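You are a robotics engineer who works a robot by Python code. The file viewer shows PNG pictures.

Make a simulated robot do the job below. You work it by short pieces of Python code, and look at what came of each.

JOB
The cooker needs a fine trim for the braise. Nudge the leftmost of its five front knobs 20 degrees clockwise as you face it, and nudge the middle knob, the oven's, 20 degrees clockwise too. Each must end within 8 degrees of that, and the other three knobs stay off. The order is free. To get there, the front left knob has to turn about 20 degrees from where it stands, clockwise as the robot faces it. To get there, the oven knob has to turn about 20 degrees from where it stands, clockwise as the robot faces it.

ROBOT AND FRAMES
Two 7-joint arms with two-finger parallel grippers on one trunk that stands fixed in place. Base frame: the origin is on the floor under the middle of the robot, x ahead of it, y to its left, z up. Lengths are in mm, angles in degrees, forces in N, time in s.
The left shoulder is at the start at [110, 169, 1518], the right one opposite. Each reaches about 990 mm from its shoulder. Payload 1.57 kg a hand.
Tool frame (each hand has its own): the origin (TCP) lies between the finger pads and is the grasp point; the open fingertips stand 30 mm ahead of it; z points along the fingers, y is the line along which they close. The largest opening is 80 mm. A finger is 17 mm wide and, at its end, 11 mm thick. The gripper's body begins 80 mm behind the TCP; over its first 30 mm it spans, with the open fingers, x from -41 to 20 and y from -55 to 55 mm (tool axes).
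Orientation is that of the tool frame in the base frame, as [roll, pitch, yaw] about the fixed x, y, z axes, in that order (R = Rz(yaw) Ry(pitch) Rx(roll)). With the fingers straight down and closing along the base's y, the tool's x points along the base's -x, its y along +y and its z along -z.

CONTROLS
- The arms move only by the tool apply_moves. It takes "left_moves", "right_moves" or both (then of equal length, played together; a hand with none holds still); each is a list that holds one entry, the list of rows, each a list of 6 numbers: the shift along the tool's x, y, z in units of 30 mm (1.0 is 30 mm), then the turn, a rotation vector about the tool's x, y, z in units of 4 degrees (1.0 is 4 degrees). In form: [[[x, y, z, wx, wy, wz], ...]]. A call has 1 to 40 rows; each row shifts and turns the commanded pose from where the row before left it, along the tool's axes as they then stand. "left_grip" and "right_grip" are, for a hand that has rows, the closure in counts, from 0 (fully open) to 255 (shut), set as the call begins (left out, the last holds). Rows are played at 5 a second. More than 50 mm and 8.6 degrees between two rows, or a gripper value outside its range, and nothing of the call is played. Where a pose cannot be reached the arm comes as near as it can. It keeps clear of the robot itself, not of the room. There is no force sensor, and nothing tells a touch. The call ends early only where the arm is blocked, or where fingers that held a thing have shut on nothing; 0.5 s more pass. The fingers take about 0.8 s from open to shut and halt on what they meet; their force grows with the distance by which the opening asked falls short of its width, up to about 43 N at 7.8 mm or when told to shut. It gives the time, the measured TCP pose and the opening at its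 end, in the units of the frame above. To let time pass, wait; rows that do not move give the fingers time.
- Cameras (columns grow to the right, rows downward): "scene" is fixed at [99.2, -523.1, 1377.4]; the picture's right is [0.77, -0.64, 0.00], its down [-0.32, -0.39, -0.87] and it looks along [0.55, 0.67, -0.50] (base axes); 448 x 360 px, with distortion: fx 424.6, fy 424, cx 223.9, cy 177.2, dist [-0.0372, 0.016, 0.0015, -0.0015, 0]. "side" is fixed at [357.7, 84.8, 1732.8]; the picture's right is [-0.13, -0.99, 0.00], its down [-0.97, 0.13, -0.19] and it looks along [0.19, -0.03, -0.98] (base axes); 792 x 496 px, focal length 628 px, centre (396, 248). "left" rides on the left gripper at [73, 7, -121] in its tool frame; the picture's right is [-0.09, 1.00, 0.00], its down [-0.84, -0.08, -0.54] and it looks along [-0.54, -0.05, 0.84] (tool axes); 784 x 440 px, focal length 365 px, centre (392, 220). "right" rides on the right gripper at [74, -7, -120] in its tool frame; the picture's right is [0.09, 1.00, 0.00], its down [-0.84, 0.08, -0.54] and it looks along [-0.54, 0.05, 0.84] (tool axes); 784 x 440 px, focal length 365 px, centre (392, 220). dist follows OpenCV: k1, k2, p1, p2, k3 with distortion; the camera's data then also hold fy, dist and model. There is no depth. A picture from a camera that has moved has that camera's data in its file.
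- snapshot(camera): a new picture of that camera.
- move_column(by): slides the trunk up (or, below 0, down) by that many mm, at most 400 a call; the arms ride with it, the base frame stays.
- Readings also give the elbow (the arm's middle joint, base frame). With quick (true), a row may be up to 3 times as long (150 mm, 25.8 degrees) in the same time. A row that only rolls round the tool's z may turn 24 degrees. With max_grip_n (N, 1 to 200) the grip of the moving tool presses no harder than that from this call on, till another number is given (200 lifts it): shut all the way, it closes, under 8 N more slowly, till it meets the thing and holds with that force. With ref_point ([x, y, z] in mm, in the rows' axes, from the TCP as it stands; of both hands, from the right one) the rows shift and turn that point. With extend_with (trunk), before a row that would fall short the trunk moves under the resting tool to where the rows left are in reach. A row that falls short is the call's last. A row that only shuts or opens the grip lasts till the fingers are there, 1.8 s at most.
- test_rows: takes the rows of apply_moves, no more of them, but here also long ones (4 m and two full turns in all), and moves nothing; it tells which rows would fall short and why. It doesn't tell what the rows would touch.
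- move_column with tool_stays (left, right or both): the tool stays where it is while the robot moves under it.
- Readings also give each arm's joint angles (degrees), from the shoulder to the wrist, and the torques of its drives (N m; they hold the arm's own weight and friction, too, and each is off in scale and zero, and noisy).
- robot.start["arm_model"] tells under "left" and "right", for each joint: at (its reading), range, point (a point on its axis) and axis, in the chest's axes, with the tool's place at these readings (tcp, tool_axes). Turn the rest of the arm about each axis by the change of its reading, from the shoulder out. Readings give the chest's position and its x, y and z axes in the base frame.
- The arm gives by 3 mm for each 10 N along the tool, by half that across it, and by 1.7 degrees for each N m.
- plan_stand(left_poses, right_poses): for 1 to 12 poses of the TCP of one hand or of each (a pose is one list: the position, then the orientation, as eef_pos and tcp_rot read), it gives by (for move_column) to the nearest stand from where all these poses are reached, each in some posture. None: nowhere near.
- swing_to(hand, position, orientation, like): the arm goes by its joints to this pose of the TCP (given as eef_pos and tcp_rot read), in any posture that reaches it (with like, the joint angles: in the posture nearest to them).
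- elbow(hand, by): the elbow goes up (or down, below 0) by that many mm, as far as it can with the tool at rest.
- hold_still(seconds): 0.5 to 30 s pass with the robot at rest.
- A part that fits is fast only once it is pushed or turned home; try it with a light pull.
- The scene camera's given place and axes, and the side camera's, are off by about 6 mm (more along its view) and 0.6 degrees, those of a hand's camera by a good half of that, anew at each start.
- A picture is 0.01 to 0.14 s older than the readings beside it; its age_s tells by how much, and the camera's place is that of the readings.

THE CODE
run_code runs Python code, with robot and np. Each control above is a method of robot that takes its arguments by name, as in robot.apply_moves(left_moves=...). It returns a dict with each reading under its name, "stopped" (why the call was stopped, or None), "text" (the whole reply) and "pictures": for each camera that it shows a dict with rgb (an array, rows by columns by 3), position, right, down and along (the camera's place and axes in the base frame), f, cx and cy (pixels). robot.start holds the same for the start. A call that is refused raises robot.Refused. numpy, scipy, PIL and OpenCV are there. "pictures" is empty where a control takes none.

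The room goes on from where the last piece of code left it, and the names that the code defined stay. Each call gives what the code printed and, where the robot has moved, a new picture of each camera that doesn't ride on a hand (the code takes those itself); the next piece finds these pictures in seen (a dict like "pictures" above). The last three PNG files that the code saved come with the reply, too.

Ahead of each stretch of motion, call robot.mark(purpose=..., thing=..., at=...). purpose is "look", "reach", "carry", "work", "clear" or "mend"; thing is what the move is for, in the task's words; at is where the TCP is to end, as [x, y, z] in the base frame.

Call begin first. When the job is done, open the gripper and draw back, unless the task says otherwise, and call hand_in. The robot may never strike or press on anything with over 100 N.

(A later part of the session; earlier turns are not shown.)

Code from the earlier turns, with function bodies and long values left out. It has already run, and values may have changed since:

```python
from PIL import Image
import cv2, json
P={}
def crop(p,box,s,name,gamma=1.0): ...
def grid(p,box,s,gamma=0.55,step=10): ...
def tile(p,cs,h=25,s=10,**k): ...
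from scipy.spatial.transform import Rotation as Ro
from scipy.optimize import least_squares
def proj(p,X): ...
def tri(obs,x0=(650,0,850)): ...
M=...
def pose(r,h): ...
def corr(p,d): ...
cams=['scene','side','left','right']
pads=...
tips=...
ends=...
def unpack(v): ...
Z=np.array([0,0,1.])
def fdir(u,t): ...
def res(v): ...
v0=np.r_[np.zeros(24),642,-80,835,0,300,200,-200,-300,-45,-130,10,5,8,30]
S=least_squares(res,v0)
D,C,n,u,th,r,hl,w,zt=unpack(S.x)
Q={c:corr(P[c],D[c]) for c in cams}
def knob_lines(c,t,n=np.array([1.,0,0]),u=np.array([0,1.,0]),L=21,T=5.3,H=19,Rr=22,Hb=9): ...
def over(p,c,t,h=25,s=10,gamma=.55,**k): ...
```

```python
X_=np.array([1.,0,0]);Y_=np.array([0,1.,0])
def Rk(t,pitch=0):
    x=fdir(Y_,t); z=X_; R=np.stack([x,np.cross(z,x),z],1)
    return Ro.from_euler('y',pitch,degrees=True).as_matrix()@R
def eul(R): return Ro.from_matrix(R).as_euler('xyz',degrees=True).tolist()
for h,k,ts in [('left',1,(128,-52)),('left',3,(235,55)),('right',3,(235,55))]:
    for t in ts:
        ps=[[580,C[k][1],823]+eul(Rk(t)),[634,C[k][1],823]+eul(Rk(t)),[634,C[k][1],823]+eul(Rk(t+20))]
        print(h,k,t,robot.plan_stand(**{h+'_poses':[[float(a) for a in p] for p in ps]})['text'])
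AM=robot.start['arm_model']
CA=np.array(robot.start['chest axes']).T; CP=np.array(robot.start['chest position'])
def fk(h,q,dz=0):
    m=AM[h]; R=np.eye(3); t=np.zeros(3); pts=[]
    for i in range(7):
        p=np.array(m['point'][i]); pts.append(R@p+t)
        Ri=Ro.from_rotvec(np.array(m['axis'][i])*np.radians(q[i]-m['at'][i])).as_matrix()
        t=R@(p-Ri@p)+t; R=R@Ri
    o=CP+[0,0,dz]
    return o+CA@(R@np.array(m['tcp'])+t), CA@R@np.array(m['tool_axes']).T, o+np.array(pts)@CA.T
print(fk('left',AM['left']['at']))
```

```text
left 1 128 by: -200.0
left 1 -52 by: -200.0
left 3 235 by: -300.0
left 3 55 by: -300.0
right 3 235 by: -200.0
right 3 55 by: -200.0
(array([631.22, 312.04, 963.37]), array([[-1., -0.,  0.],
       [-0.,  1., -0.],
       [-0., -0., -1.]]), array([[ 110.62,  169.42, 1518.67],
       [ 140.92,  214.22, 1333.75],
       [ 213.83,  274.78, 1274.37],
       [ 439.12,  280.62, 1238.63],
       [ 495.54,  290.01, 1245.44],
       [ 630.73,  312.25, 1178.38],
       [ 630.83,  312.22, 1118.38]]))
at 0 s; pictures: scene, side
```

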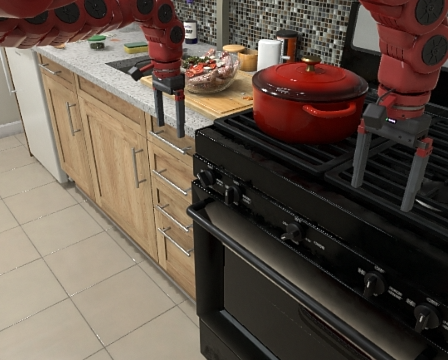

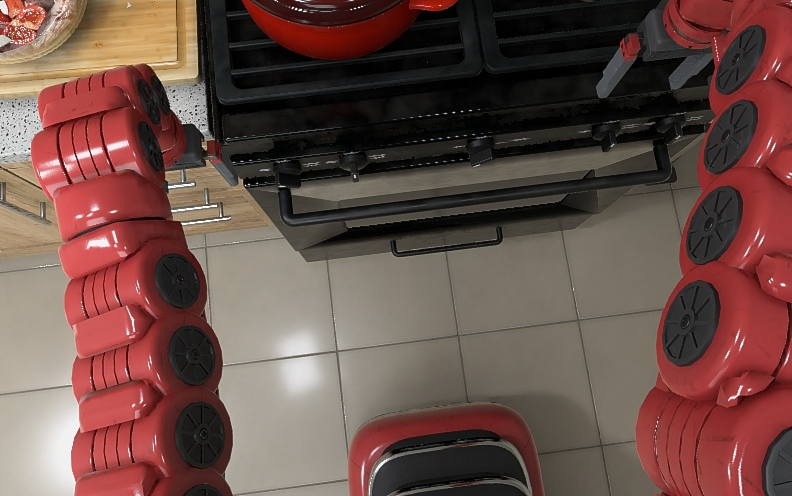

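```python
from scipy.spatial.transform import Slerp
def bez(ctrl,N):
    ctrl=np.array(ctrl,float); out=[]
    for s in ease(N):
        c=ctrl.copy()
        while len(c)>1: c=c[:-1]*(1-s)+c[1:]*s
        out.append(c[0])
    return np.array(out)
def ease(N):
    i=np.arange(N)+.5; k=max(1,N/5); v=np.minimum(1,np.minimum(i,N-i)/k); return np.cumsum(v)/v.sum()
def path(ctrl,R0,R1,N):
    sl=Slerp([0,1],Ro.from_matrix([R0,R1])); return list(zip(bez(ctrl,N),sl(np.clip(ease(N),0,1)).as_matrix()))
def rows(p,R,ps):
    o=[]
    for p1,R1 in ps:
        o.append(np.r_[R.T@(p1-p)/30,np.degrees(Ro.from_matrix(R.T@R1).as_rotvec())/4].tolist()); p,R=p1,R1
    return [o]
def iksim(h,q,ps,dzs):
    rg=np.array(AM[h]['range']); g=np.linalg.norm(AM[h]['axis'],axis=1); out=[]
    for (p,R),dz in zip(ps,dzs):
        q0=q.copy()
        def f(q):
            a,B,_=fk(h,q,dz); return np.r_[a-p,3*np.degrees(Ro.from_matrix(B@R.T).as_rotvec()),0.05*(q-q0)*g,0.6*((q-rg.mean(1))/(rg[:,1]-rg[:,0])*2)**3]
        s=least_squares(f,np.clip(q,rg[:,0]+1e-3,rg[:,1]-1e-3),bounds=(rg[:,0],rg[:,1])); q=s.x
        out.append((q.copy(),np.linalg.norm(s.fun[:6]),fk(h,q,dz)[2][3]))
    return out
for h,k,t in [('left',1,128),('left',1,-52),('right',3,235),('right',3,55)]:
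    p,R=pose(robot.start,h)
    e=np.array([570,C[k][1],823.])
    print('==',h,t,np.degrees(Ro.from_matrix(R.T@Rk(t)).magnitude()))
    for dz in (-200,-280):
        ps=[(p,R)]*5+path([p,[560,(p[1]+e[1])/2,p[2]-40],[530,e[1],840],e],R,Rk(t),20)+[(e+[64,0,0],Rk(t)),(e+[64,0,0],Rk(t+20))]
        o=iksim(h,np.array(AM[h]['at']),ps,list(np.linspace(0,dz,5))+[dz]*22)
        print(dz,'maxerr',max(a[1] for a in o))
        for i in (4,10,15,20,24,26): print('  ',o[i][0],o[i][2])
        ps=path([p,e+[0,0,-dz]],R,Rk(t),26)+[(e+[32,0,-dz],Rk(t)),(e+[64,0,-dz],Rk(t)),(e+[64,0,-dz],Rk(t+20))]
        print(robot.test_rows(**{h+'_moves':rows(p,R,ps)})['text'])
```

```text
== left 128 100.99908619285111
-200 maxerr 64.41003450114168
   [ 64.13  28.97 -31.86   7.1   -3.01 -39.    -1.69] [ 430.69  307.51 1164.21]
   [ 78.57  37.   -36.    -5.89  39.99 -20.93 -11.79] [ 386.44  322.94 1236.51]
   [  96.1    25.83  -36.    -17.    103.25  -11.56 -109.  ] [ 324.05  430.32 1135.97]
   [141.    -2.95 -25.98 -15.58 -27.01   4.22 -51.65] [194.01 363.41 883.42]
   [138.52  -4.07 -24.67 -15.11 -62.01   6.89 -16.31] [210.24 343.93 875.9 ]
   [128.99  -6.18 -28.1  -10.9  -71.3    5.45 -22.6 ] [263.92 318.49 899.17]
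every row is in reach
-280 maxerr 94.52000707942618
   [ 57.71  35.37 -24.95   4.29  13.91 -39.    -2.41] [ 430.74  304.97 1164.17]
   [ 82.49  37.   -36.     2.39  36.29 -32.07   5.36] [ 375.28  341.47 1156.51]
   [ -1.86  37.    36.   -17.    41.5  -15.54 -83.11] [ 321.97  349.44 1156.54]
   [ -15.86   19.68   36.    -17.    105.64  -38.66 -112.93] [381.28 286.7  997.97]
   [-48.83  10.93  36.   -17.   164.   -39.   -79.04] [373.46 152.59 926.69]
   [ -50.33   14.39   36.    -17.    164.    -34.57 -105.29] [386.18 129.77 952.48]
every row is in reach
== left -52 144.01819521138955
-200 maxerr 119.63889537003344
   [ 64.13  28.97 -31.86   7.1   -3.01 -39.    -1.69] [ 430.69  307.51 1164.21]
   [ 50.83  37.   -36.    -7.8   -6.87 -21.83   0.3 ] [ 426.19  176.92 1236.51]
   [ 24.75  30.79 -36.   -17.   -59.05 -19.94  46.18] [ 419.98   47.84 1182.85]
   [  45.52   13.82  -36.    -17.   -126.49  -39.     31.69] [ 424.11  146.24 1028.06]
   [  48.08   11.8   -26.89  -17.   -164.    -39.     16.86] [417.25 200.24 961.37]
   [ -63.11    8.79   27.38  -16.37 -159.45  -30.33   83.75] [339.56  64.21 938.9 ]
every row is in reach
-280 maxerr 74.84719989697913
   [ 57.71  35.37 -24.95   4.29  13.91 -39.    -2.41] [ 430.74  304.97 1164.17]
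   [ 60.7   37.   -36.     1.83   0.55 -35.52 -11.95] [ 420.23  230.92 1156.51]
   [ -66.04   37.     36.    -17.   -111.94  -18.43   33.42] [ 364.72   57.57 1156.54]
   [-141.     -6.53   24.14  -15.81   -0.22    3.76   18.5 ] [193.83  55.52 796.64]
   [-140.46   -7.95   23.35  -15.53   38.03    6.63  -27.23] [208.33  72.77 796.72]
   [-141.    -11.81   23.28  -11.19   49.53    2.66  -53.75] [246.4  103.92 815.25]
every row is in reach
== right 235 102.34927501241579
-200 maxerr 148.0859335465617
   [-40.99  37.    31.     4.79 -21.44 -39.   -29.59] [ 482.41 -148.12 1212.28]
   [-49.18  37.    36.     3.93 -13.82 -38.6  -17.34] [ 465.04 -131.26 1199.2 ]
   [-21.4   37.    36.   -17.    30.64 -15.23 -59.27] [ 441.94 -300.88 1199.2 ]
   [-118.32    7.16   34.89  -17.     25.12   14.71  110.77] [262.51  55.5  976.77]
   [-112.82    8.09   32.77  -15.61   45.24   15.96   98.37] [271.51  51.57 964.86]
   [-103.6     8.08   34.03  -11.17   44.78   13.34  109.29] [309.56  20.08 973.2 ]
every row is in reach
-280 maxerr 196.50779360946063
   [-46.7   37.    30.8    8.16 -30.8  -39.   -33.07] [ 478.81 -109.74 1132.8 ]
   [-58.58  37.    36.     8.45 -25.92 -39.   -16.06] [ 454.06  -73.92 1119.2 ]
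   [-60.49  37.    36.     5.44 -17.11 -38.2    6.11] [ 450.68  -62.51 1119.2 ]
   [-137.93    1.62   36.    -17.     14.28    6.9   135.9 ] [221.17  58.55 900.62]
   [-130.09    3.74   36.    -17.     44.45   11.26  109.31] [238.31  56.69 900.31]
   [-128.91    0.97   36.    -14.16   45.6     7.43  130.97] [259.4   33.6  901.17]
every row is in reach
== right 55 141.98734461019527
-200 maxerr 101.1647085940194
   [-40.99  37.    31.     4.79 -21.44 -39.   -29.59] [ 482.41 -148.12 1212.28]
   [-64.12  29.7   36.     8.43 -26.33 -39.   -41.71] [ 443.83  -39.98 1130.37]
   [-53.67   0.85  36.    32.03  14.85 -39.     4.16] [ 344.12 -262.44  981.28]
   [-92.42 -10.37  25.97  25.16 -25.76 -35.77   4.33] [ 319.3  -229.77  962.69]
   [-101.51  -12.49   20.98   21.49  -40.64  -32.01    5.69] [ 307.44 -239.28  957.86]
   [-94.4   -9.38  23.9   17.37 -41.06 -26.07  26.55] [ 310.37 -218.84  944.03]
every row is in reach
-280 maxerr 111.70573330194786
   [-46.7   37.    30.8    8.16 -30.8  -39.   -33.07] [ 478.81 -109.74 1132.8 ]
   [-68.12  36.46  36.     9.62 -46.14 -39.   -53.99] [ 433.84  -17.34 1114.19]
   [-42.46   4.52  36.    35.21  15.1  -39.    -7.36] [ 347.2  -282.66  900.77]
   [-62.41  -2.29  17.6   31.43 -46.92 -32.39 -45.41] [ 260.01 -224.53  792.21]
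   [-63.32  -5.33  18.35  28.71 -53.92 -25.97 -39.31] [ 245.42 -263.69  809.26]
   [-54.56  -0.88  18.91  26.42 -46.89 -21.54 -25.81] [ 270.61 -231.5   794.55]
every row is in reach
at 0 s; pictures: scene, side
```

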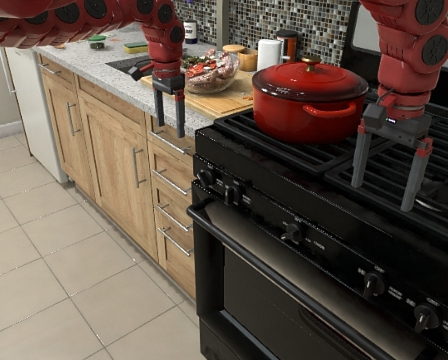

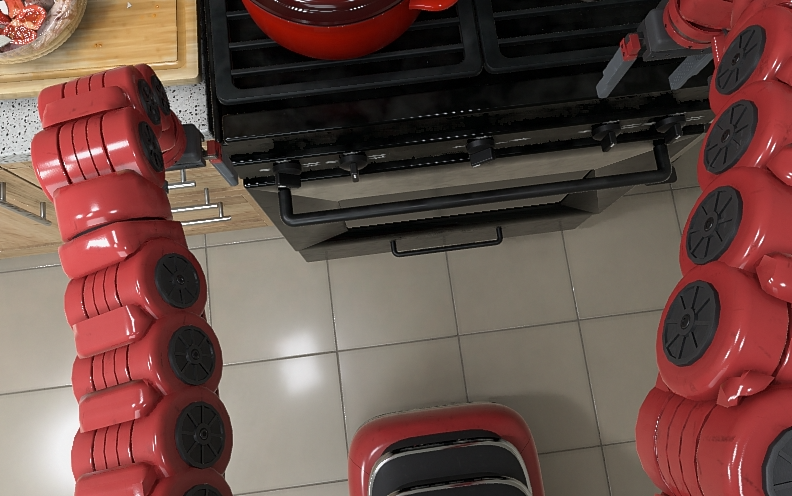

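```python
plan={}
for dz in (-200,-240):
  for h,k,t in [('left',1,128),('right',3,235)]:
    p,R=pose(robot.start,h)
    e=np.array([570,C[k][1],823.-dz])
    ps=path([p,e],R,Rk(t),18)+[(e+[32,0,0],Rk(t)),(e+[64,0,0],Rk(t)),(e+[64,0,0],Rk(t+20)),(e+[0,0,0],Rk(t+20))]
    o=iksim(h,np.array(AM[h]['at']),ps,[0]*len(ps))
    print(h,dz,'maxerr',max(a[1] for a in o))
    for i in (3,6,9,12,15,17,19,20,21): print('  ',o[i][0],o[i][2])
    plan[h+'_moves']=rows(p,R,ps)
  print(robot.test_rows(**plan)['text'])
print(tri([(Q['scene'],np.array((195,129))),(Q['side'],np.array((216,125))),(Q['left'],np.array((363,270)))]))
```

```text
left -200 maxerr 0.3707572356397487
   [ 74.34  20.67 -36.    -0.09 -20.78 -22.79   4.59] [ 403.92  326.83 1287.17]
   [ 77.89  25.57 -36.    -8.22   6.29  -7.7    0.31] [ 394.88  350.59 1333.47]
   [103.28  12.88 -36.   -10.8   37.59   0.74 -66.07] [ 298.69  417.   1220.87]
   [130.71  -0.68 -29.86 -12.3   -6.54   1.72 -62.74] [ 220.29  379.69 1110.68]
   [141.    -4.28 -24.94 -14.89 -56.23   5.   -23.2 ] [ 205.32  347.63 1077.62]
   [139.04  -4.17 -24.51 -15.13 -62.27   6.76 -16.52] [ 209.27  343.2  1075.05]
   [131.15  -6.69 -27.44 -11.05 -72.81   5.03  -3.26] [ 261.06  316.44 1096.18]
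   [128.92  -6.16 -28.12 -10.9  -71.25   5.46 -22.58] [ 264.01  318.55 1099.27]
   [134.22  -3.22 -25.94 -14.95 -59.88   7.98 -34.48] [ 218.63  349.57 1083.17]
right -200 maxerr 59.92871240541468
   [-36.64  36.75  36.    -9.45  -8.92 -17.21 -23.68] [ 465.24 -208.89 1396.87]
   [-25.99  37.    36.   -17.    21.23  -6.62 -50.66] [ 451.4  -273.95 1399.2 ]
   [-49.88  27.4   36.   -17.   -53.22  16.54  66.8 ] [ 462.19 -129.74 1309.17]
   [-71.38  19.66  36.   -17.   -14.63  23.04  79.56] [ 412.15  -36.42 1245.  ]
   [-85.09  16.4   33.46 -17.    17.02  23.57  87.61] [ 364.33   24.46 1210.73]
   [-84.51  16.32  31.83 -16.88  23.22  24.28  87.2 ] [ 361.71   30.63 1202.53]
   [-77.42  17.6   31.83 -13.29  18.26  20.77  80.59] [ 386.72    8.18 1212.23]
   [-74.63  18.33  31.1  -13.64  16.58  21.52  99.38] [ 395.07    4.68 1215.07]
   [-83.03  16.65  31.52 -17.    22.44  24.69 106.58] [ 366.23   28.57 1203.54]
every row is in reach
left -240 maxerr 0.9514395280690269
   [ 74.18  21.48 -36.    -0.39 -18.56 -22.63   4.89] [ 404.85  327.76 1294.69]
   [ 78.01  27.04 -36.    -8.64  15.43  -7.75  -5.89] [ 394.4   350.66 1347.6 ]
   [ 113.52    6.91  -35.22  -12.17   57.      3.87 -104.21] [ 265.73  409.3  1176.72]
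   [136.92  -2.71 -27.23 -13.71  13.11   3.07 -91.5 ] [ 208.41  364.25 1091.25]
   [141.    -4.13 -26.59 -15.86 -40.55   5.48 -36.3 ] [ 207.2   356.46 1087.41]
   [140.53  -4.3  -25.99 -16.27 -47.65   6.76 -29.58] [ 209.26  351.52 1083.87]
   [134.78  -7.04 -28.17 -12.22 -56.88   4.2  -19.6 ] [ 255.59  326.06 1101.38]
   [130.73  -6.04 -29.63 -12.04 -55.08   5.02 -37.13] [ 261.02  330.91 1108.57]
   [135.22  -3.17 -27.92 -16.16 -46.25   8.15 -45.65] [ 219.99  359.8  1095.5 ]
right -240 maxerr 103.22322066718526
   [-36.8   37.    36.    -9.23  -9.83 -17.73 -23.11] [ 464.96 -208.16 1399.2 ]
   [-24.77  37.    36.   -17.    25.03  -7.32 -55.35] [ 449.09 -281.2  1399.2 ]
   [-26.62  37.    36.   -17.    30.62  -8.27 -51.3 ] [ 452.53 -270.19 1399.2 ]
   [-68.95  20.09  36.   -17.   -15.51  24.81  78.19] [ 418.45  -46.89 1248.19]
   [-88.6   16.22  36.   -17.    16.4   23.98  88.63] [ 358.68   23.87 1222.02]
   [-92.    15.81  36.   -17.    22.33  23.55  89.36] [ 346.89   35.24 1219.57]
   [-73.61  22.05  35.33 -15.51   4.55  22.89  75.84] [ 410.2    -7.   1261.21]
   [-70.16  22.74  34.11 -16.02   3.39  23.79  94.1 ] [ 420.29  -12.95 1263.57]
   [-91.9   15.85  36.   -17.    22.23  23.57 109.28] [ 347.26   35.07 1219.79]
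every row is in reach
(array([706.43, 286.77, 907.73]), array([ 4.47,  4.35,  3.96, 10.97,  2.47,  4.98]))
at 0 s; pictures: scene, side
```

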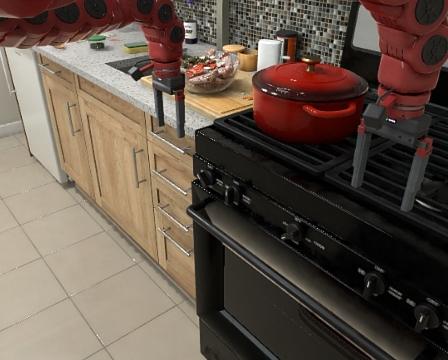

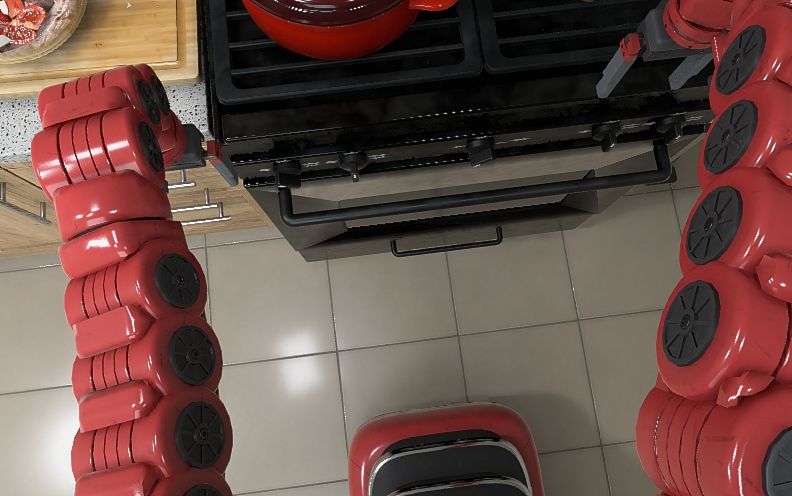

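```python
for dz in (-100,-140,-170,-200):
  plan={}
  for h,k,t in [('left',1,128),('right',3,235)]:
    p,R=pose(robot.start,h)
    e=np.array([580,C[k][1],823.-dz])
    ps=path([p,e],R,Rk(t),18)+[(e+[32,0,-5],Rk(t)),(e+[60,0,-10],Rk(t-8)),(e+[60,0,-10],Rk(t+10)),(e+[60,0,-10],Rk(t+30)),(e+[20,0,0],Rk(t+30)),(e+[-20,0,0],Rk(t+30)),(e+[-50,0,0],Rk(t+30))]
    o=iksim(h,np.array(AM[h]['at']),ps,[0]*len(ps))
    print(h,dz,'err',np.array([a[1] for a in o]).round(0))
    for i in (17,19,21,24): print('  ',o[i][0],o[i][2])
    plan[h+'_moves']=rows(p,R,ps)
  print(robot.test_rows(**plan)['text'])
```

```text
left -100 err [0. 0. 0. 0. 0. 0. 0. 0. 0. 0. 0. 0. 0. 0. 0. 0. 0. 0. 0. 0. 0. 0. 0. 0.
 0.]
   [ 77.64   6.61 -22.98  -7.7  -48.29  19.03  23.17] [ 333.31  308.03 1099.05]
   [ 65.31   6.79 -22.6   -1.94 -47.66  15.52  44.98] [ 357.12  260.79 1098.29]
   [ 65.63   6.67 -22.7   -1.88 -48.17  15.45   7.07] [ 356.41  260.51 1097.98]
   [ 79.15   7.08 -20.65 -10.8  -48.78  22.35 -12.54] [ 318.55  326.45 1090.55]
right -100 err [ 0.  0.  0.  0.  0.  0. 19. 38. 54. 25. 37. 50. 63. 75.  0.  0.  0.  0.
  0.  4.  4.  4.  0.  0.  0.]
   [  42.38    8.33  -18.5   -12.76  159.34  -32.08 -162.96] [ 318.2  -209.89 1086.31]
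   [  28.93    6.57  -16.14   -3.22  164.    -23.62 -159.19] [ 295.14 -163.29 1068.52]
   [  28.72    6.5   -16.08   -3.04  164.    -23.49 -121.03] [ 294.05 -162.46 1068.01]
   [  42.15   -3.99  -14.01    6.49  130.77  -20.46 -103.91] [ 158.26 -104.59 1064.41]
every row is in reach
left -140 err [0. 0. 0. 0. 0. 0. 0. 0. 0. 0. 0. 0. 0. 0. 0. 0. 0. 0. 0. 0. 0. 0. 0. 0.
 0.]
   [ 83.8    7.49 -26.32 -10.51 -42.6   19.13  14.95] [ 334.42  332.32 1123.52]
   [ 74.89   7.56 -26.62  -5.49 -42.89  15.64  33.98] [ 358.31  295.42 1125.75]
   [ 72.66   8.26 -26.1   -5.63 -40.55  16.14  -3.58] [ 363.35  294.88 1127.81]
   [ 83.67   8.15 -23.83 -13.56 -43.06  22.85 -19.77] [ 323.86  346.51 1114.6 ]
right -140 err [ 0.  0.  0.  0.  0.  0. 18. 39. 58. 73. 45. 57. 71. 84. 14.  4.  0.  0.
  0.  0.  0.  0.  0.  0.  0.]
   [  53.8     8.67  -22.35  -15.71  156.74  -32.47 -171.55] [ 322.46 -233.5  1106.07]
   [  43.21    8.86  -21.71   -9.95  164.    -27.57 -170.64] [ 331.09 -198.84 1103.85]
   [  44.41    8.15  -21.67   -9.21  161.9   -26.79 -132.9 ] [ 323.44 -196.98 1100.18]
   [  68.38    5.33  -18.62  -17.    137.03  -31.67 -152.03] [ 263.78 -255.32 1075.04]
every row is in reach
left -170 err [0. 0. 0. 0. 0. 0. 0. 0. 0. 0. 0. 0. 0. 0. 0. 0. 0. 0. 0. 0. 0. 0. 0. 0.
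 0.]
   [120.96  -1.31 -27.35 -12.68 -63.49  10.48  -1.27] [ 249.54  345.36 1093.22]
   [110.36  -2.8  -29.9   -7.56 -73.84   8.82  23.13] [ 295.36  305.12 1108.55]
   [109.54  -2.55 -30.01  -7.51 -72.99   8.97 -14.72] [ 296.65  305.55 1109.43]
   [121.52   0.98 -25.75 -15.58 -58.84  13.38 -36.75] [ 226.2   367.61 1087.99]
right -170 err [ 0.  0.  0.  0.  0.  0. 17. 38. 26. 24. 17.  9.  0.  0.  0.  0.  0.  0.
  0.  0.  0.  0.  0.  0.  0.]
   [-70.43  17.16  25.35 -15.91  23.75  25.95  81.33] [ 390.18   11.05 1181.91]
   [-64.25  17.54  24.35 -12.09  21.46  22.06  66.93] [ 407.    -10.36 1181.88]
   [-59.37  18.42  22.52 -12.65  19.43  23.18 103.07] [ 419.43  -16.59 1184.69]
   [-98.41  11.63  28.41 -17.    41.98  22.08 125.2 ] [ 297.24   54.07 1153.95]
every row is in reach
left -200 err [0. 0. 0. 0. 0. 0. 0. 0. 0. 0. 0. 0. 0. 0. 0. 0. 0. 0. 0. 0. 0. 0. 0. 0.
 0.]
   [138.93  -4.74 -24.63 -14.57 -63.81   6.26 -15.34] [ 215.63  338.56 1076.27]
   [129.91  -7.08 -27.29 -10.28 -78.96   5.03  10.36] [ 267.02  308.71 1096.19]
   [126.87  -6.36 -28.18 -10.06 -76.54   5.58 -26.97] [ 270.84  311.31 1100.03]
   [129.22  -0.13 -26.47 -17.   -53.85  11.69 -45.51] [ 210.38  372.3  1089.64]
right -200 err [ 0.  0.  0.  0.  0.  5. 17. 37. 58. 35. 31. 23. 15.  5.  0.  0.  0.  0.
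  0.  0.  0.  0.  0.  0. 12.]
   [-78.7   17.6   30.87 -16.77  19.75  25.06  84.03] [ 380.3    20.29 1208.13]
   [-71.84  18.15  29.4  -13.03  17.8   21.37  70.17] [ 399.44    0.46 1206.76]
   [-66.66  19.28  27.68 -13.7   15.35  22.7  106.01] [ 414.14   -6.4  1210.86]
   [-116.51    7.73   30.38  -17.     52.16   17.21  129.79] [ 247.93   60.32 1148.24]
every row is in reach
at 0 s; pictures: scene, side
```

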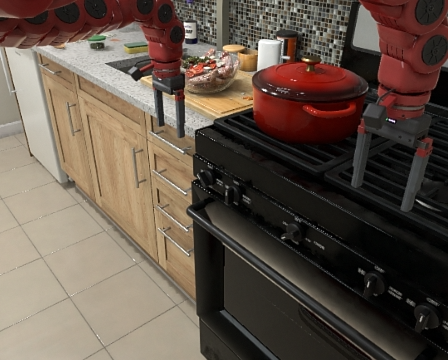

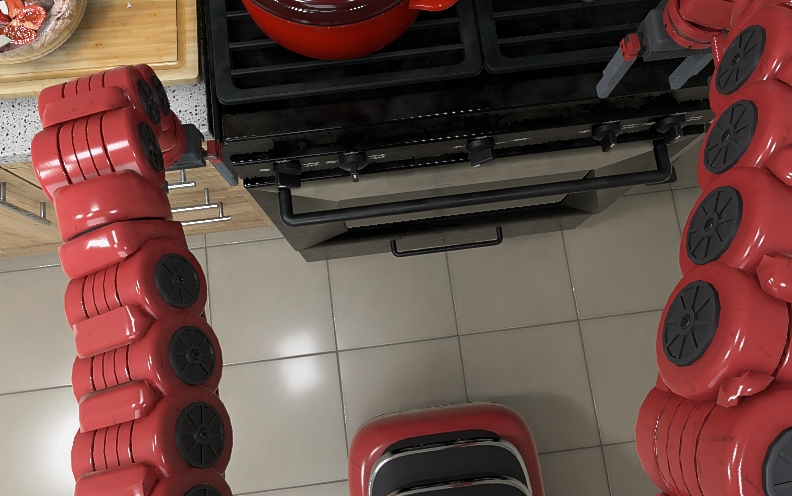

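```python
def show(r):
    for k,v in r.items():
        if k not in('pictures','text','chest axes'): print(k,v)
plan={}
for h,k,t in [('left',1,128),('right',3,235)]:
    p,R=pose(robot.start,h)
    e=np.array([580,C[k][1],973.])
    plan[h+'_moves']=rows(p,R,path([p,e],R,Rk(t),18))
print(robot.test_rows(**plan)['text'])
robot.mark(purpose='reach',thing='front left knob (left hand) and oven knob (right hand)',at=[580,211,823])
r=robot.apply_moves(left_grip=110,right_grip=110,**plan); show(r)
ok=r['stopped'] is None and all(np.linalg.norm(pose(r,h)[0]-[580,C[k][1],973])<8 and np.degrees(Ro.from_matrix(pose(r,h)[1].T@Rk(t)).magnitude())<3 for h,k,t in [('left',1,128),('right',3,235)])
if ok:
    r=robot.move_column(by=-150); show(r)
P1={c:robot.snapshot(camera=c)['pictures'][c] for c in cams}
Image.fromarray(np.vstack([P1['left']['rgb'],P1['right']['rgb']])).save('c.png')
```

```text
every row is in reach
stopped None
clock 6.4
left_eef_pos [578.3, 209.6, 974.0]
left_tcp_rot [-89.8, 38.1, -90.0]
left_grip_width 46.0
left_joint angles [69.4, -10.6, -24.5, 22.4, 52.5, -24.2, -72.1]
left_joint torques [0.09, 2.23, -5.62, 0.59, 1.31, -0.35, -0.07]
left_elbow [237.8, 63.3, 1070.2]
right_eef_pos [579.5, -82.0, 974.1]
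right_tcp_rot [90.0, 34.9, 90.3]
right_grip_width 46.1
right_joint angles [-0.5, -4.5, -11.4, 21.7, -18.0, 5.5, 50.2]
right_joint torques [0.47, 4.3, -4.08, 3.91, -0.14, 0.8, -0.06]
right_elbow [143.9, -87.9, 1021.2]
left joints allow a turn about the tool's z of [100.0, -290.0]
right joints allow a turn about the tool's z of [180.0, -180.0]
trunk travel left (down, up) [-832.0, 58.0]
chest position [2.4, 0.4, 1431.7]
stopped None
clock 8.9
left_eef_pos [577.3, 209.0, 824.3]
left_tcp_rot [-89.8, 38.1, -90.0]
left_grip_width 46.0
left_joint angles [69.9, -10.8, -24.8, 22.5, 51.7, -24.4, -72.4]
left_joint torques [0.71, 1.25, -5.55, 2.52, 1.45, -0.48, -0.14]
left_elbow [235.4, 64.1, 923.8]
right_eef_pos [577.9, -83.6, 824.8]
right_tcp_rot [89.8, 34.9, 90.3]
right_grip_width 46.1
right_joint angles [0.2, -4.6, -11.8, 21.8, -21.2, 5.5, 52.5]
right_joint torques [1.06, 4.62, -4.06, 4.38, -0.09, 0.84, -0.08]
right_elbow [138.1, -88.7, 872.5]
trunk travel left (down, up) [-682.0, 208.0]
chest position [1.2, -0.0, 1282.2]
at 9 s; pictures: scene, side, c.png
```

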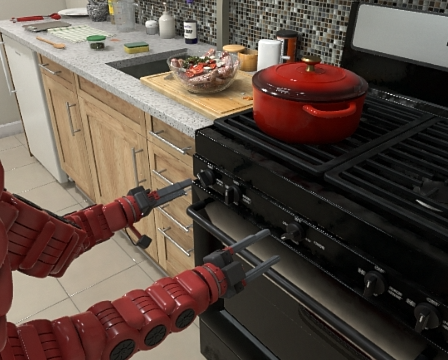

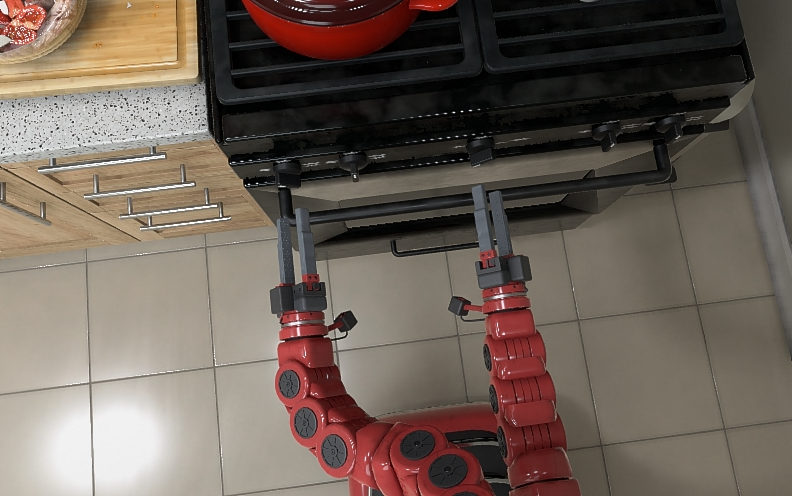

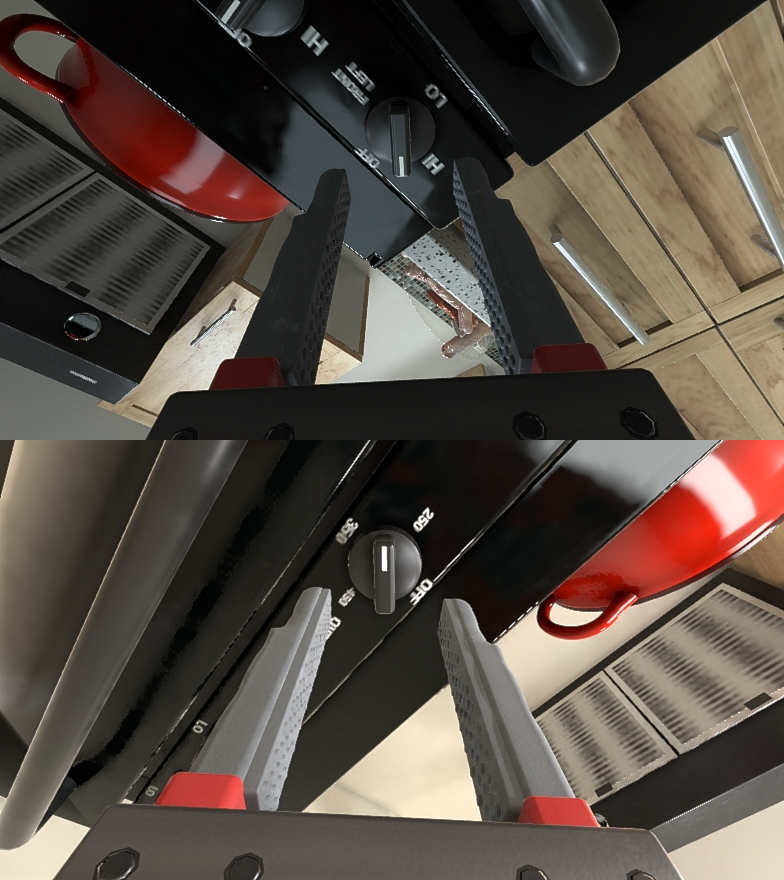

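```python
r1=r
Q1={c:corr(P1[c],D[c]) for c in cams}
Image.fromarray(np.hstack([over(Q1[h],C[k],t,h=55,s=7,L=18.5,T=5,Rr=21,gamma=g) for h,k,t,g in [('left',1,-52,.5),('right',3,-125,.8)]])).save('a.png')
Image.fromarray(np.hstack([grid(P1['left'],(370,88,430,188),11,gamma=.5),grid(P1['right'],(354,82,414,182),11,gamma=.8)])).save('b.png')
Image.fromarray(np.vstack([tile(P1['left'],[(340,190),(462,178)],h=30,s=9,gamma=.5),tile(P1['right'],[(322,168),(450,180)],h=30,s=9,gamma=1)])).save('c.png')
```

```text
at 9 s; pictures: a.png, b.png, c.png
```

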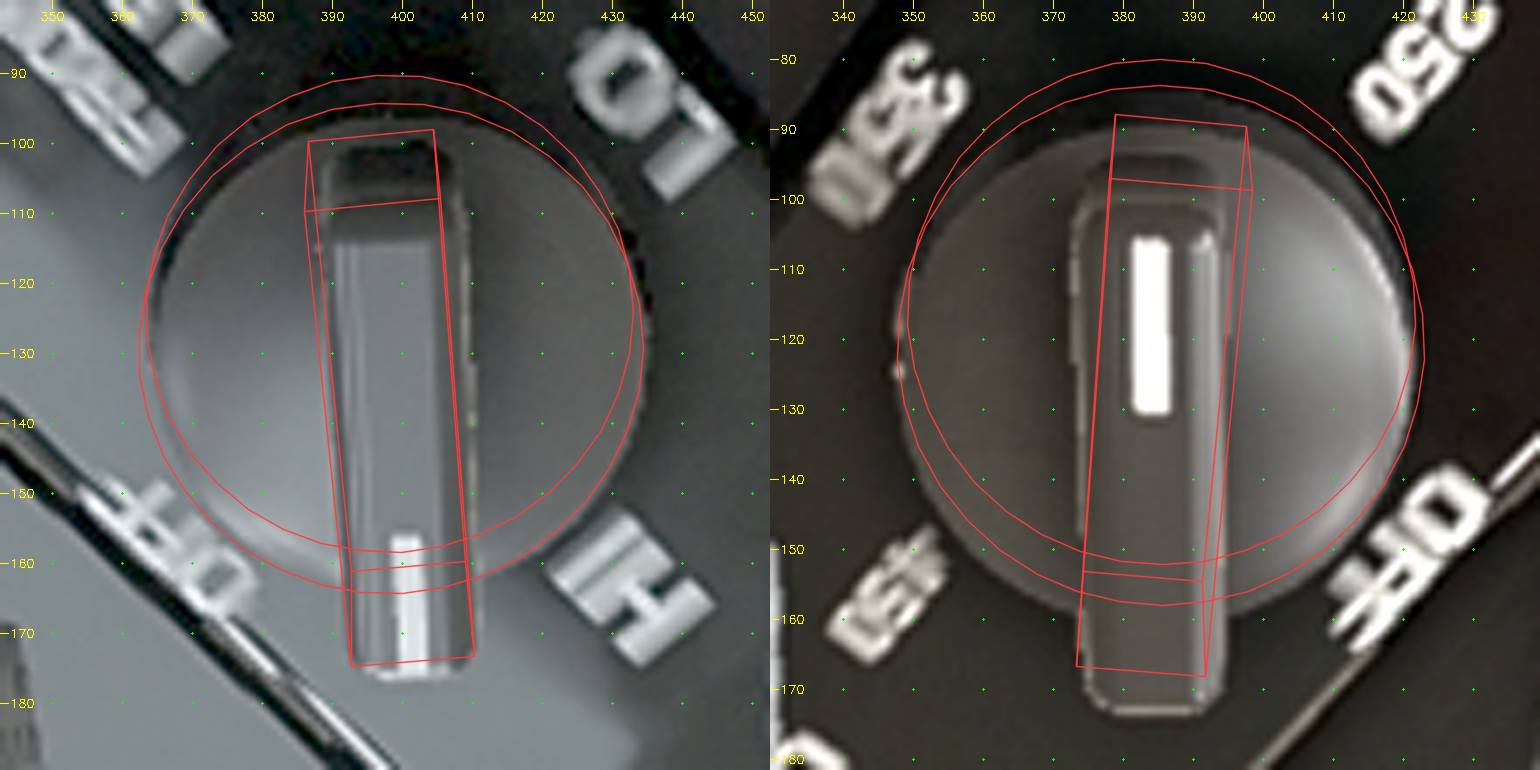

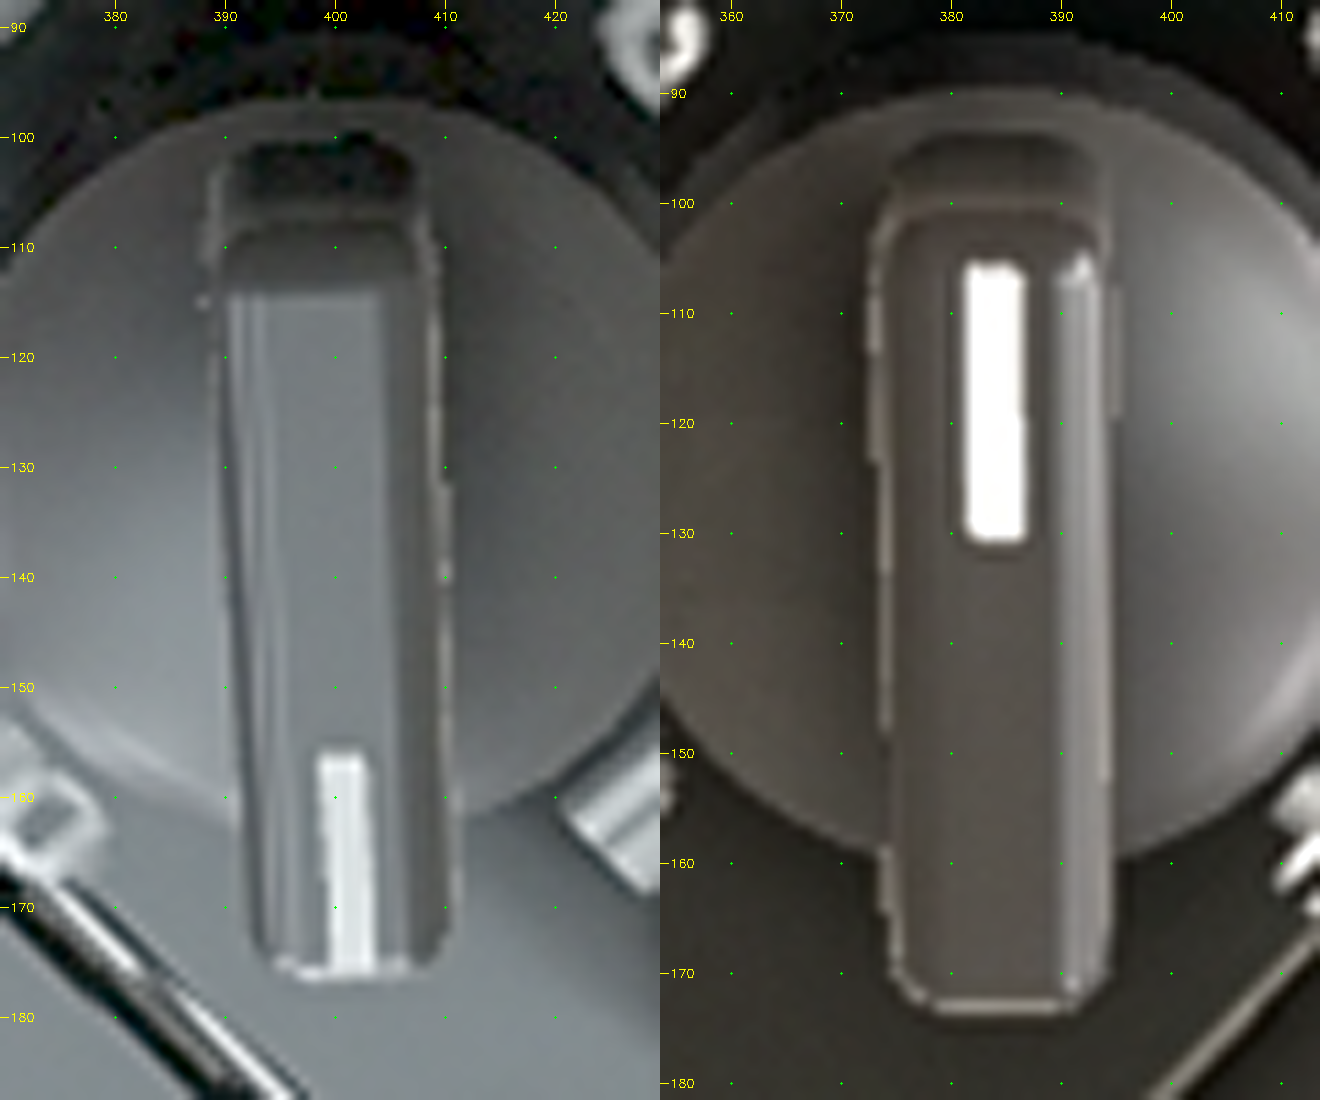

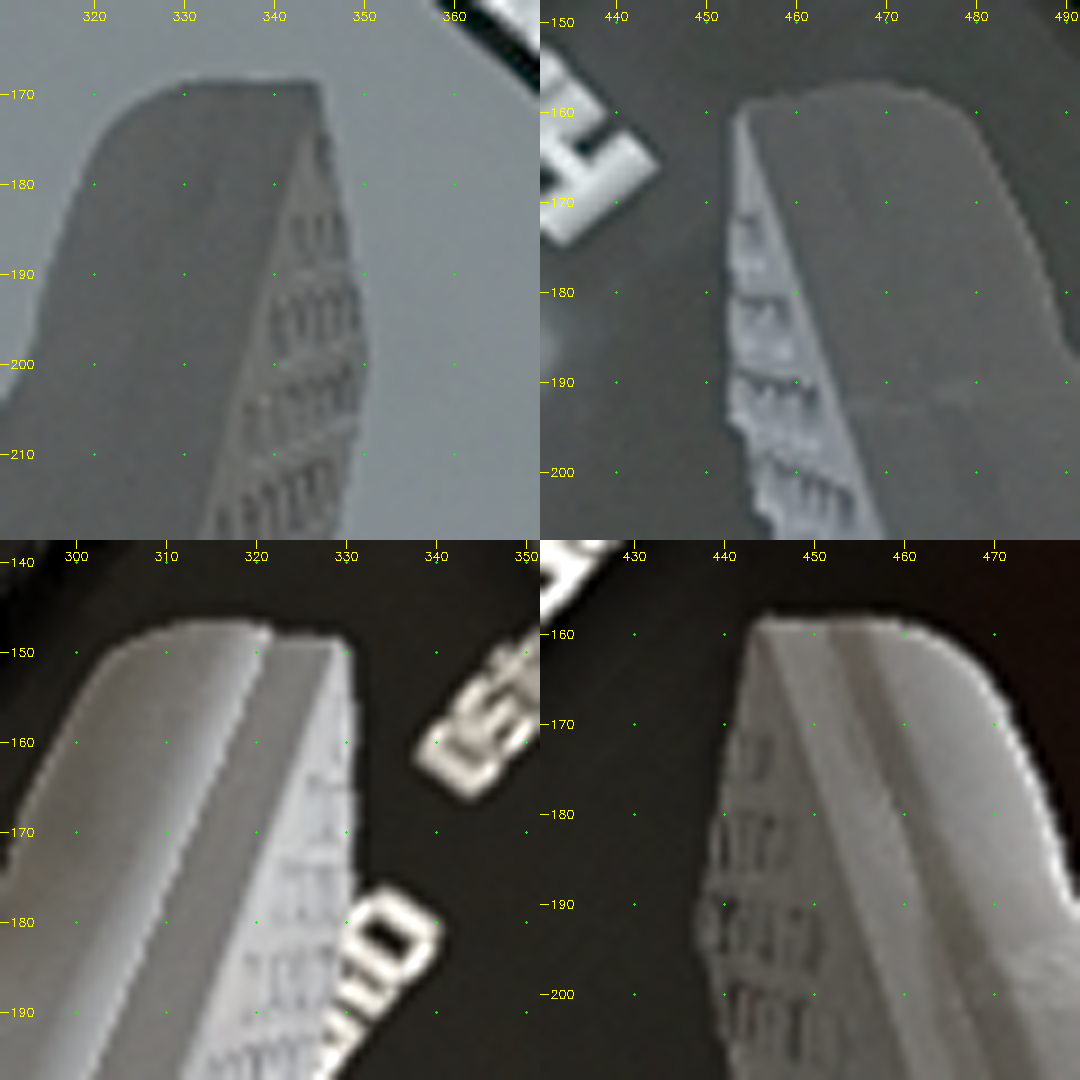

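```python
ends1=[('left',1,1,(401.6,176.3)),('left',1,-1,(400.5,156)),('right',3,1,(383.8,105.5)),('right',3,-1,(384.2,130.8))]
tails=[('left',1,(398.5,110)),('right',3,(384.5,173.3))]
pads1={'left':[((1,-1),(345,168.7)),((-1,-1),(350.6,201)),((1,1),(453.3,159.2)),((-1,1),(452.4,193))],
'right':[((1,-1),(330.2,148.7)),((-1,-1),(331,184)),((1,1),(443.4,158.3)),((-1,1),(437,193))]}
def res2(v):
    D,C,n,u,th,r,hl,w,zt=unpack(v); Q={c:corr(P1[c],D[c]) for c in cams}; o=list(res(v))
    for c,k,e,uv in ends1: o+=list((proj(Q[c],C[k]+(r+e*hl)*fdir(u,th[k]))[0]-uv)/np.array([.3,.8]))
    for c,k,uv in tails: o+=list((proj(Q[c],C[k]-(r+hl)*fdir(u,th[k]))[0]-uv)/np.array([.3,2]))
    for h in pads1:
        p,R=pose(r1,h)
        for (a,b),uv in pads1[h]: o+=list((proj(Q[h],p+R@np.array([a*w,b*23,zt]))[0]-uv)/0.7)
    return np.array(o)
S2=least_squares(res2,S.x); D,C,n,u,th,rr,hl,w,zt=unpack(S2.x)
print(S2.cost,D,C,n,S2.x[27],th,rr,hl,w,zt,sep='\n'); print(S2.fun[-28:])
Q1={c:corr(P1[c],D[c]) for c in cams}
def back(p,uv,x):
    d=p['along']+p['right']*(uv[0]-p['cx'])/p['f']+p['down']*(uv[1]-p['cy'])/p['f']
    return p['position']+d*(x-p['position'][0])/d[0]
for h,a,b,dc in [('left',(401.6,176.3),(398.5,107.5),(399.5,131)),('right',(383.7,100.3),(384.5,173.3),(384.5,125))]:
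    A,B=back(Q1[h],a,650.5),back(Q1[h],b,650.5); d=A-B
    print(h,(A+B)/2,np.linalg.norm(d),np.degrees(np.arctan2(-d[1],d[2])),[back(Q1[h],dc,x) for x in (666,669)])
def rect(p,c,x,half=55,s=7,gamma=.6):
    g=(np.arange(2*half*s)+.5)/s-half
    yy,zz=np.meshgrid(c[1]-g,c[2]-g)
    uv=proj(p,np.stack([np.full(yy.size,x),yy.ravel(),zz.ravel()],1)).astype(np.float32).reshape(*yy.shape,2)
    a=(255*(p['rgb']/255.)**gamma).astype(np.uint8)
    return cv2.remap(a,uv[...,0],uv[...,1],cv2.INTER_CUBIC)
Image.fromarray(np.hstack([rect(Q1['left'],C[1],650),rect(Q1['right'],C[3],650)])).save('a.png')
Image.fromarray(np.hstack([over(Q1[h],C[k],th[k],h=55,s=7,L=19.5,T=5.5,Rr=20.5,H=18.5,gamma=g) for h,k,g in [('left',1,.5),('right',3,.8)]])).save('b.png')
```

```text
157.5628447303312
{'scene': array([ 4.12,  3.57, -3.39, -0.59,  0.69, -0.07]), 'side': array([-2.59, -3.04,  2.91, -0.18,  0.08, -0.26]), 'left': array([-3.85, -2.72,  4.78, -0.02, -0.09, -0.03]), 'right': array([ 1.89,  3.07, 12.96,  0.52,  0.11,  0.21])}
{1: array([647.74, 211.13, 823.71]), 2: array([647.8 , 111.05, 823.71]), 3: array([647.92, -84.07, 823.71]), 4: array([ 648.04, -277.91,  823.71]), 5: array([ 648.1 , -378.22,  823.71])}
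[1. 0. 0.]
0.035354825893611816
{1: np.float64(-49.98643193966345), 2: 0, 3: np.float64(-129.9769554292402), 4: 0, 5: 0}
11.33668758395102
6.515101519395009
8.130980339138697
29.74214158475743
[-0.3   0.73 -0.21 -0.91  0.16 -1.89 -0.36 -0.94 -0.42  1.88 -0.08 -1.13
 -3.66 -3.07 -3.24 -2.66 -6.01 -2.6  -4.33 -3.    2.13  1.43  0.84  1.94
  0.14  1.35  0.45  1.25]
left [650.5  210.68 823.16] 39.091528363546544 -49.757869335077125 [array([666.  , 209.34, 822.08]), array([669.  , 210.13, 822.76])]
right [650.5  -84.65 824.12] 39.35702406101546 -130.05936169808479 [array([666.  , -82.75, 822.61]), array([669.  , -83.5 , 823.19])]
at 9 s; pictures: a.png, b.png
```

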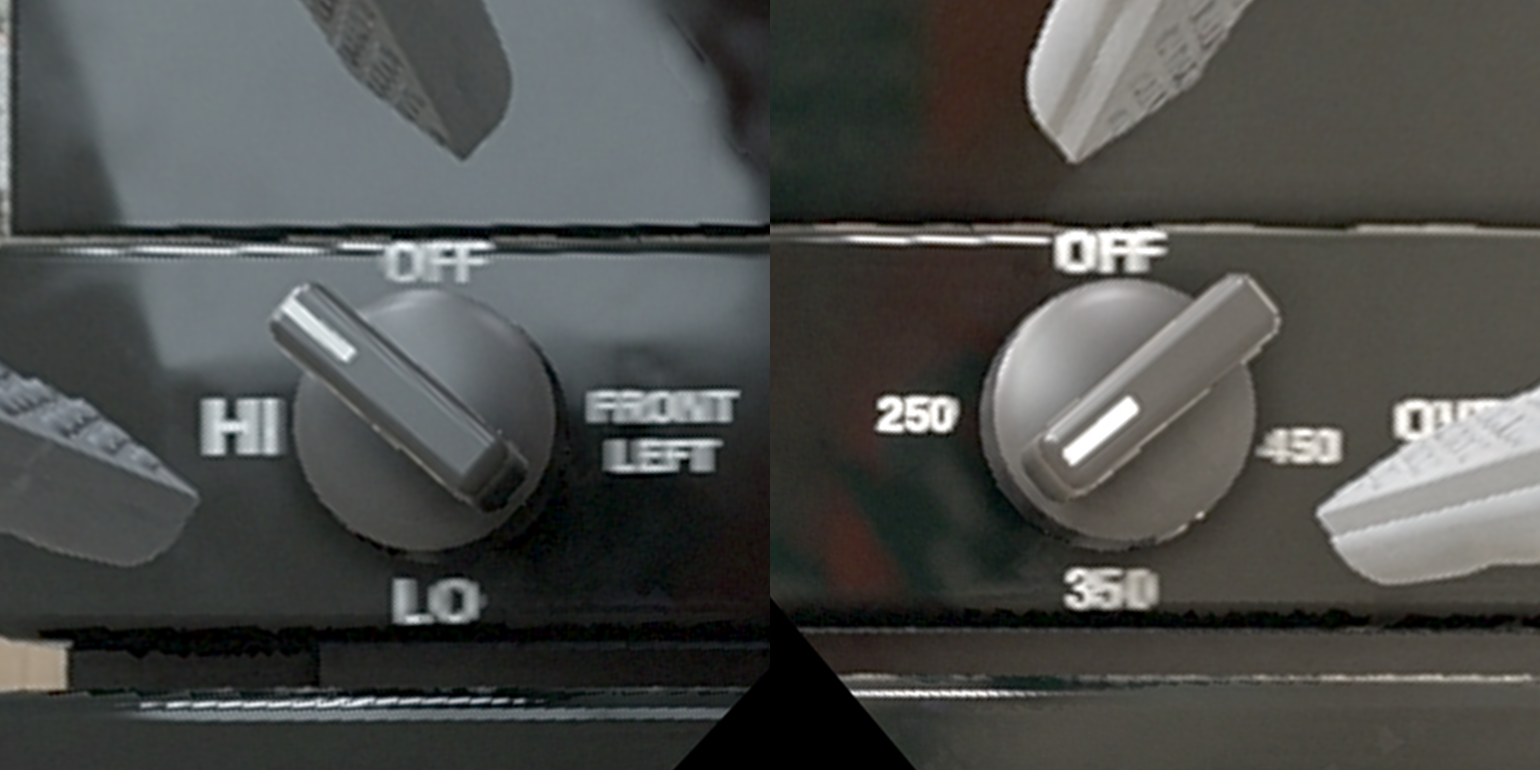

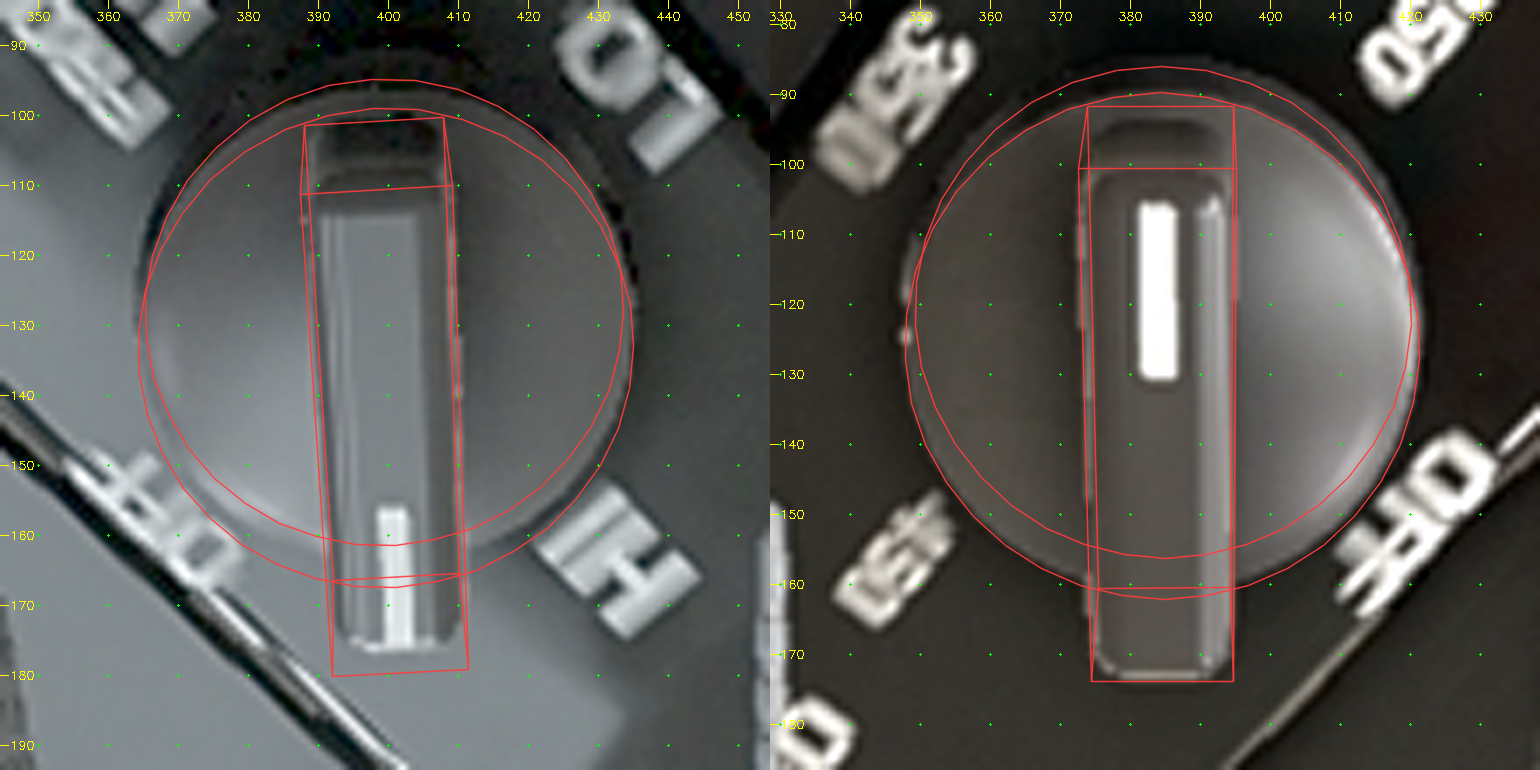

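```python
s=robot.snapshot(camera='left'); print(s['text'])
for rd,PP in [(robot.start,P),(r1,P1)]:
    for h in ('left','right'):
        p,R=pose(rd,h); print(h,R.T@(PP[h]['position']-p),np.round(R.T@PP[h]['along'],4).tolist(),np.round(R.T@PP[h]['right'],4).tolist())
def campose(pic,h):
    p,R=pose(robot.start,h); q0=corr(P[h],np.zeros(6)); q=corr(pic,np.zeros(6))
    A0=np.stack([q0[k] for k in('right','down','along')],1); A=np.stack([q[k] for k in('right','down','along')],1)
    return q['position']+A@A0.T@(p-q0['position']),A@A0.T@R
for h in ('left','right'):
    for pic in (P1[h],robot.snapshot(camera=h)['pictures'][h]):
        p,R=campose(pic,h); print(h,p,np.array(eul(R)))
```

```text
taken
left [  73.49    5.82 -119.71] [-0.5397, -0.0508, 0.8403] [-0.0929, 0.9956, 0.0005]
right [  74.4    -6.43 -121.17] [-0.5396, 0.0516, 0.8404] [0.0948, 0.9955, -0.0003]
left [  72.1     8.23 -120.93] [-0.5404, -0.0479, 0.8401] [-0.0917, 0.9958, -0.0023]
right [  74.71   -6.47 -120.22] [-0.5402, 0.0482, 0.8401] [0.0928, 0.9957, 0.0026]
left [576.05 211.91 822.99] [-89.92  38.03 -89.95]
left [576.05 211.91 822.99] [-89.92  38.03 -89.95]
right [578.82 -83.72 824.23] [89.94 34.79 90.26]
right [578.82 -83.72 824.23] [89.94 34.79 90.26]
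at 9 s; pictures: none, as the robot has not moved
```

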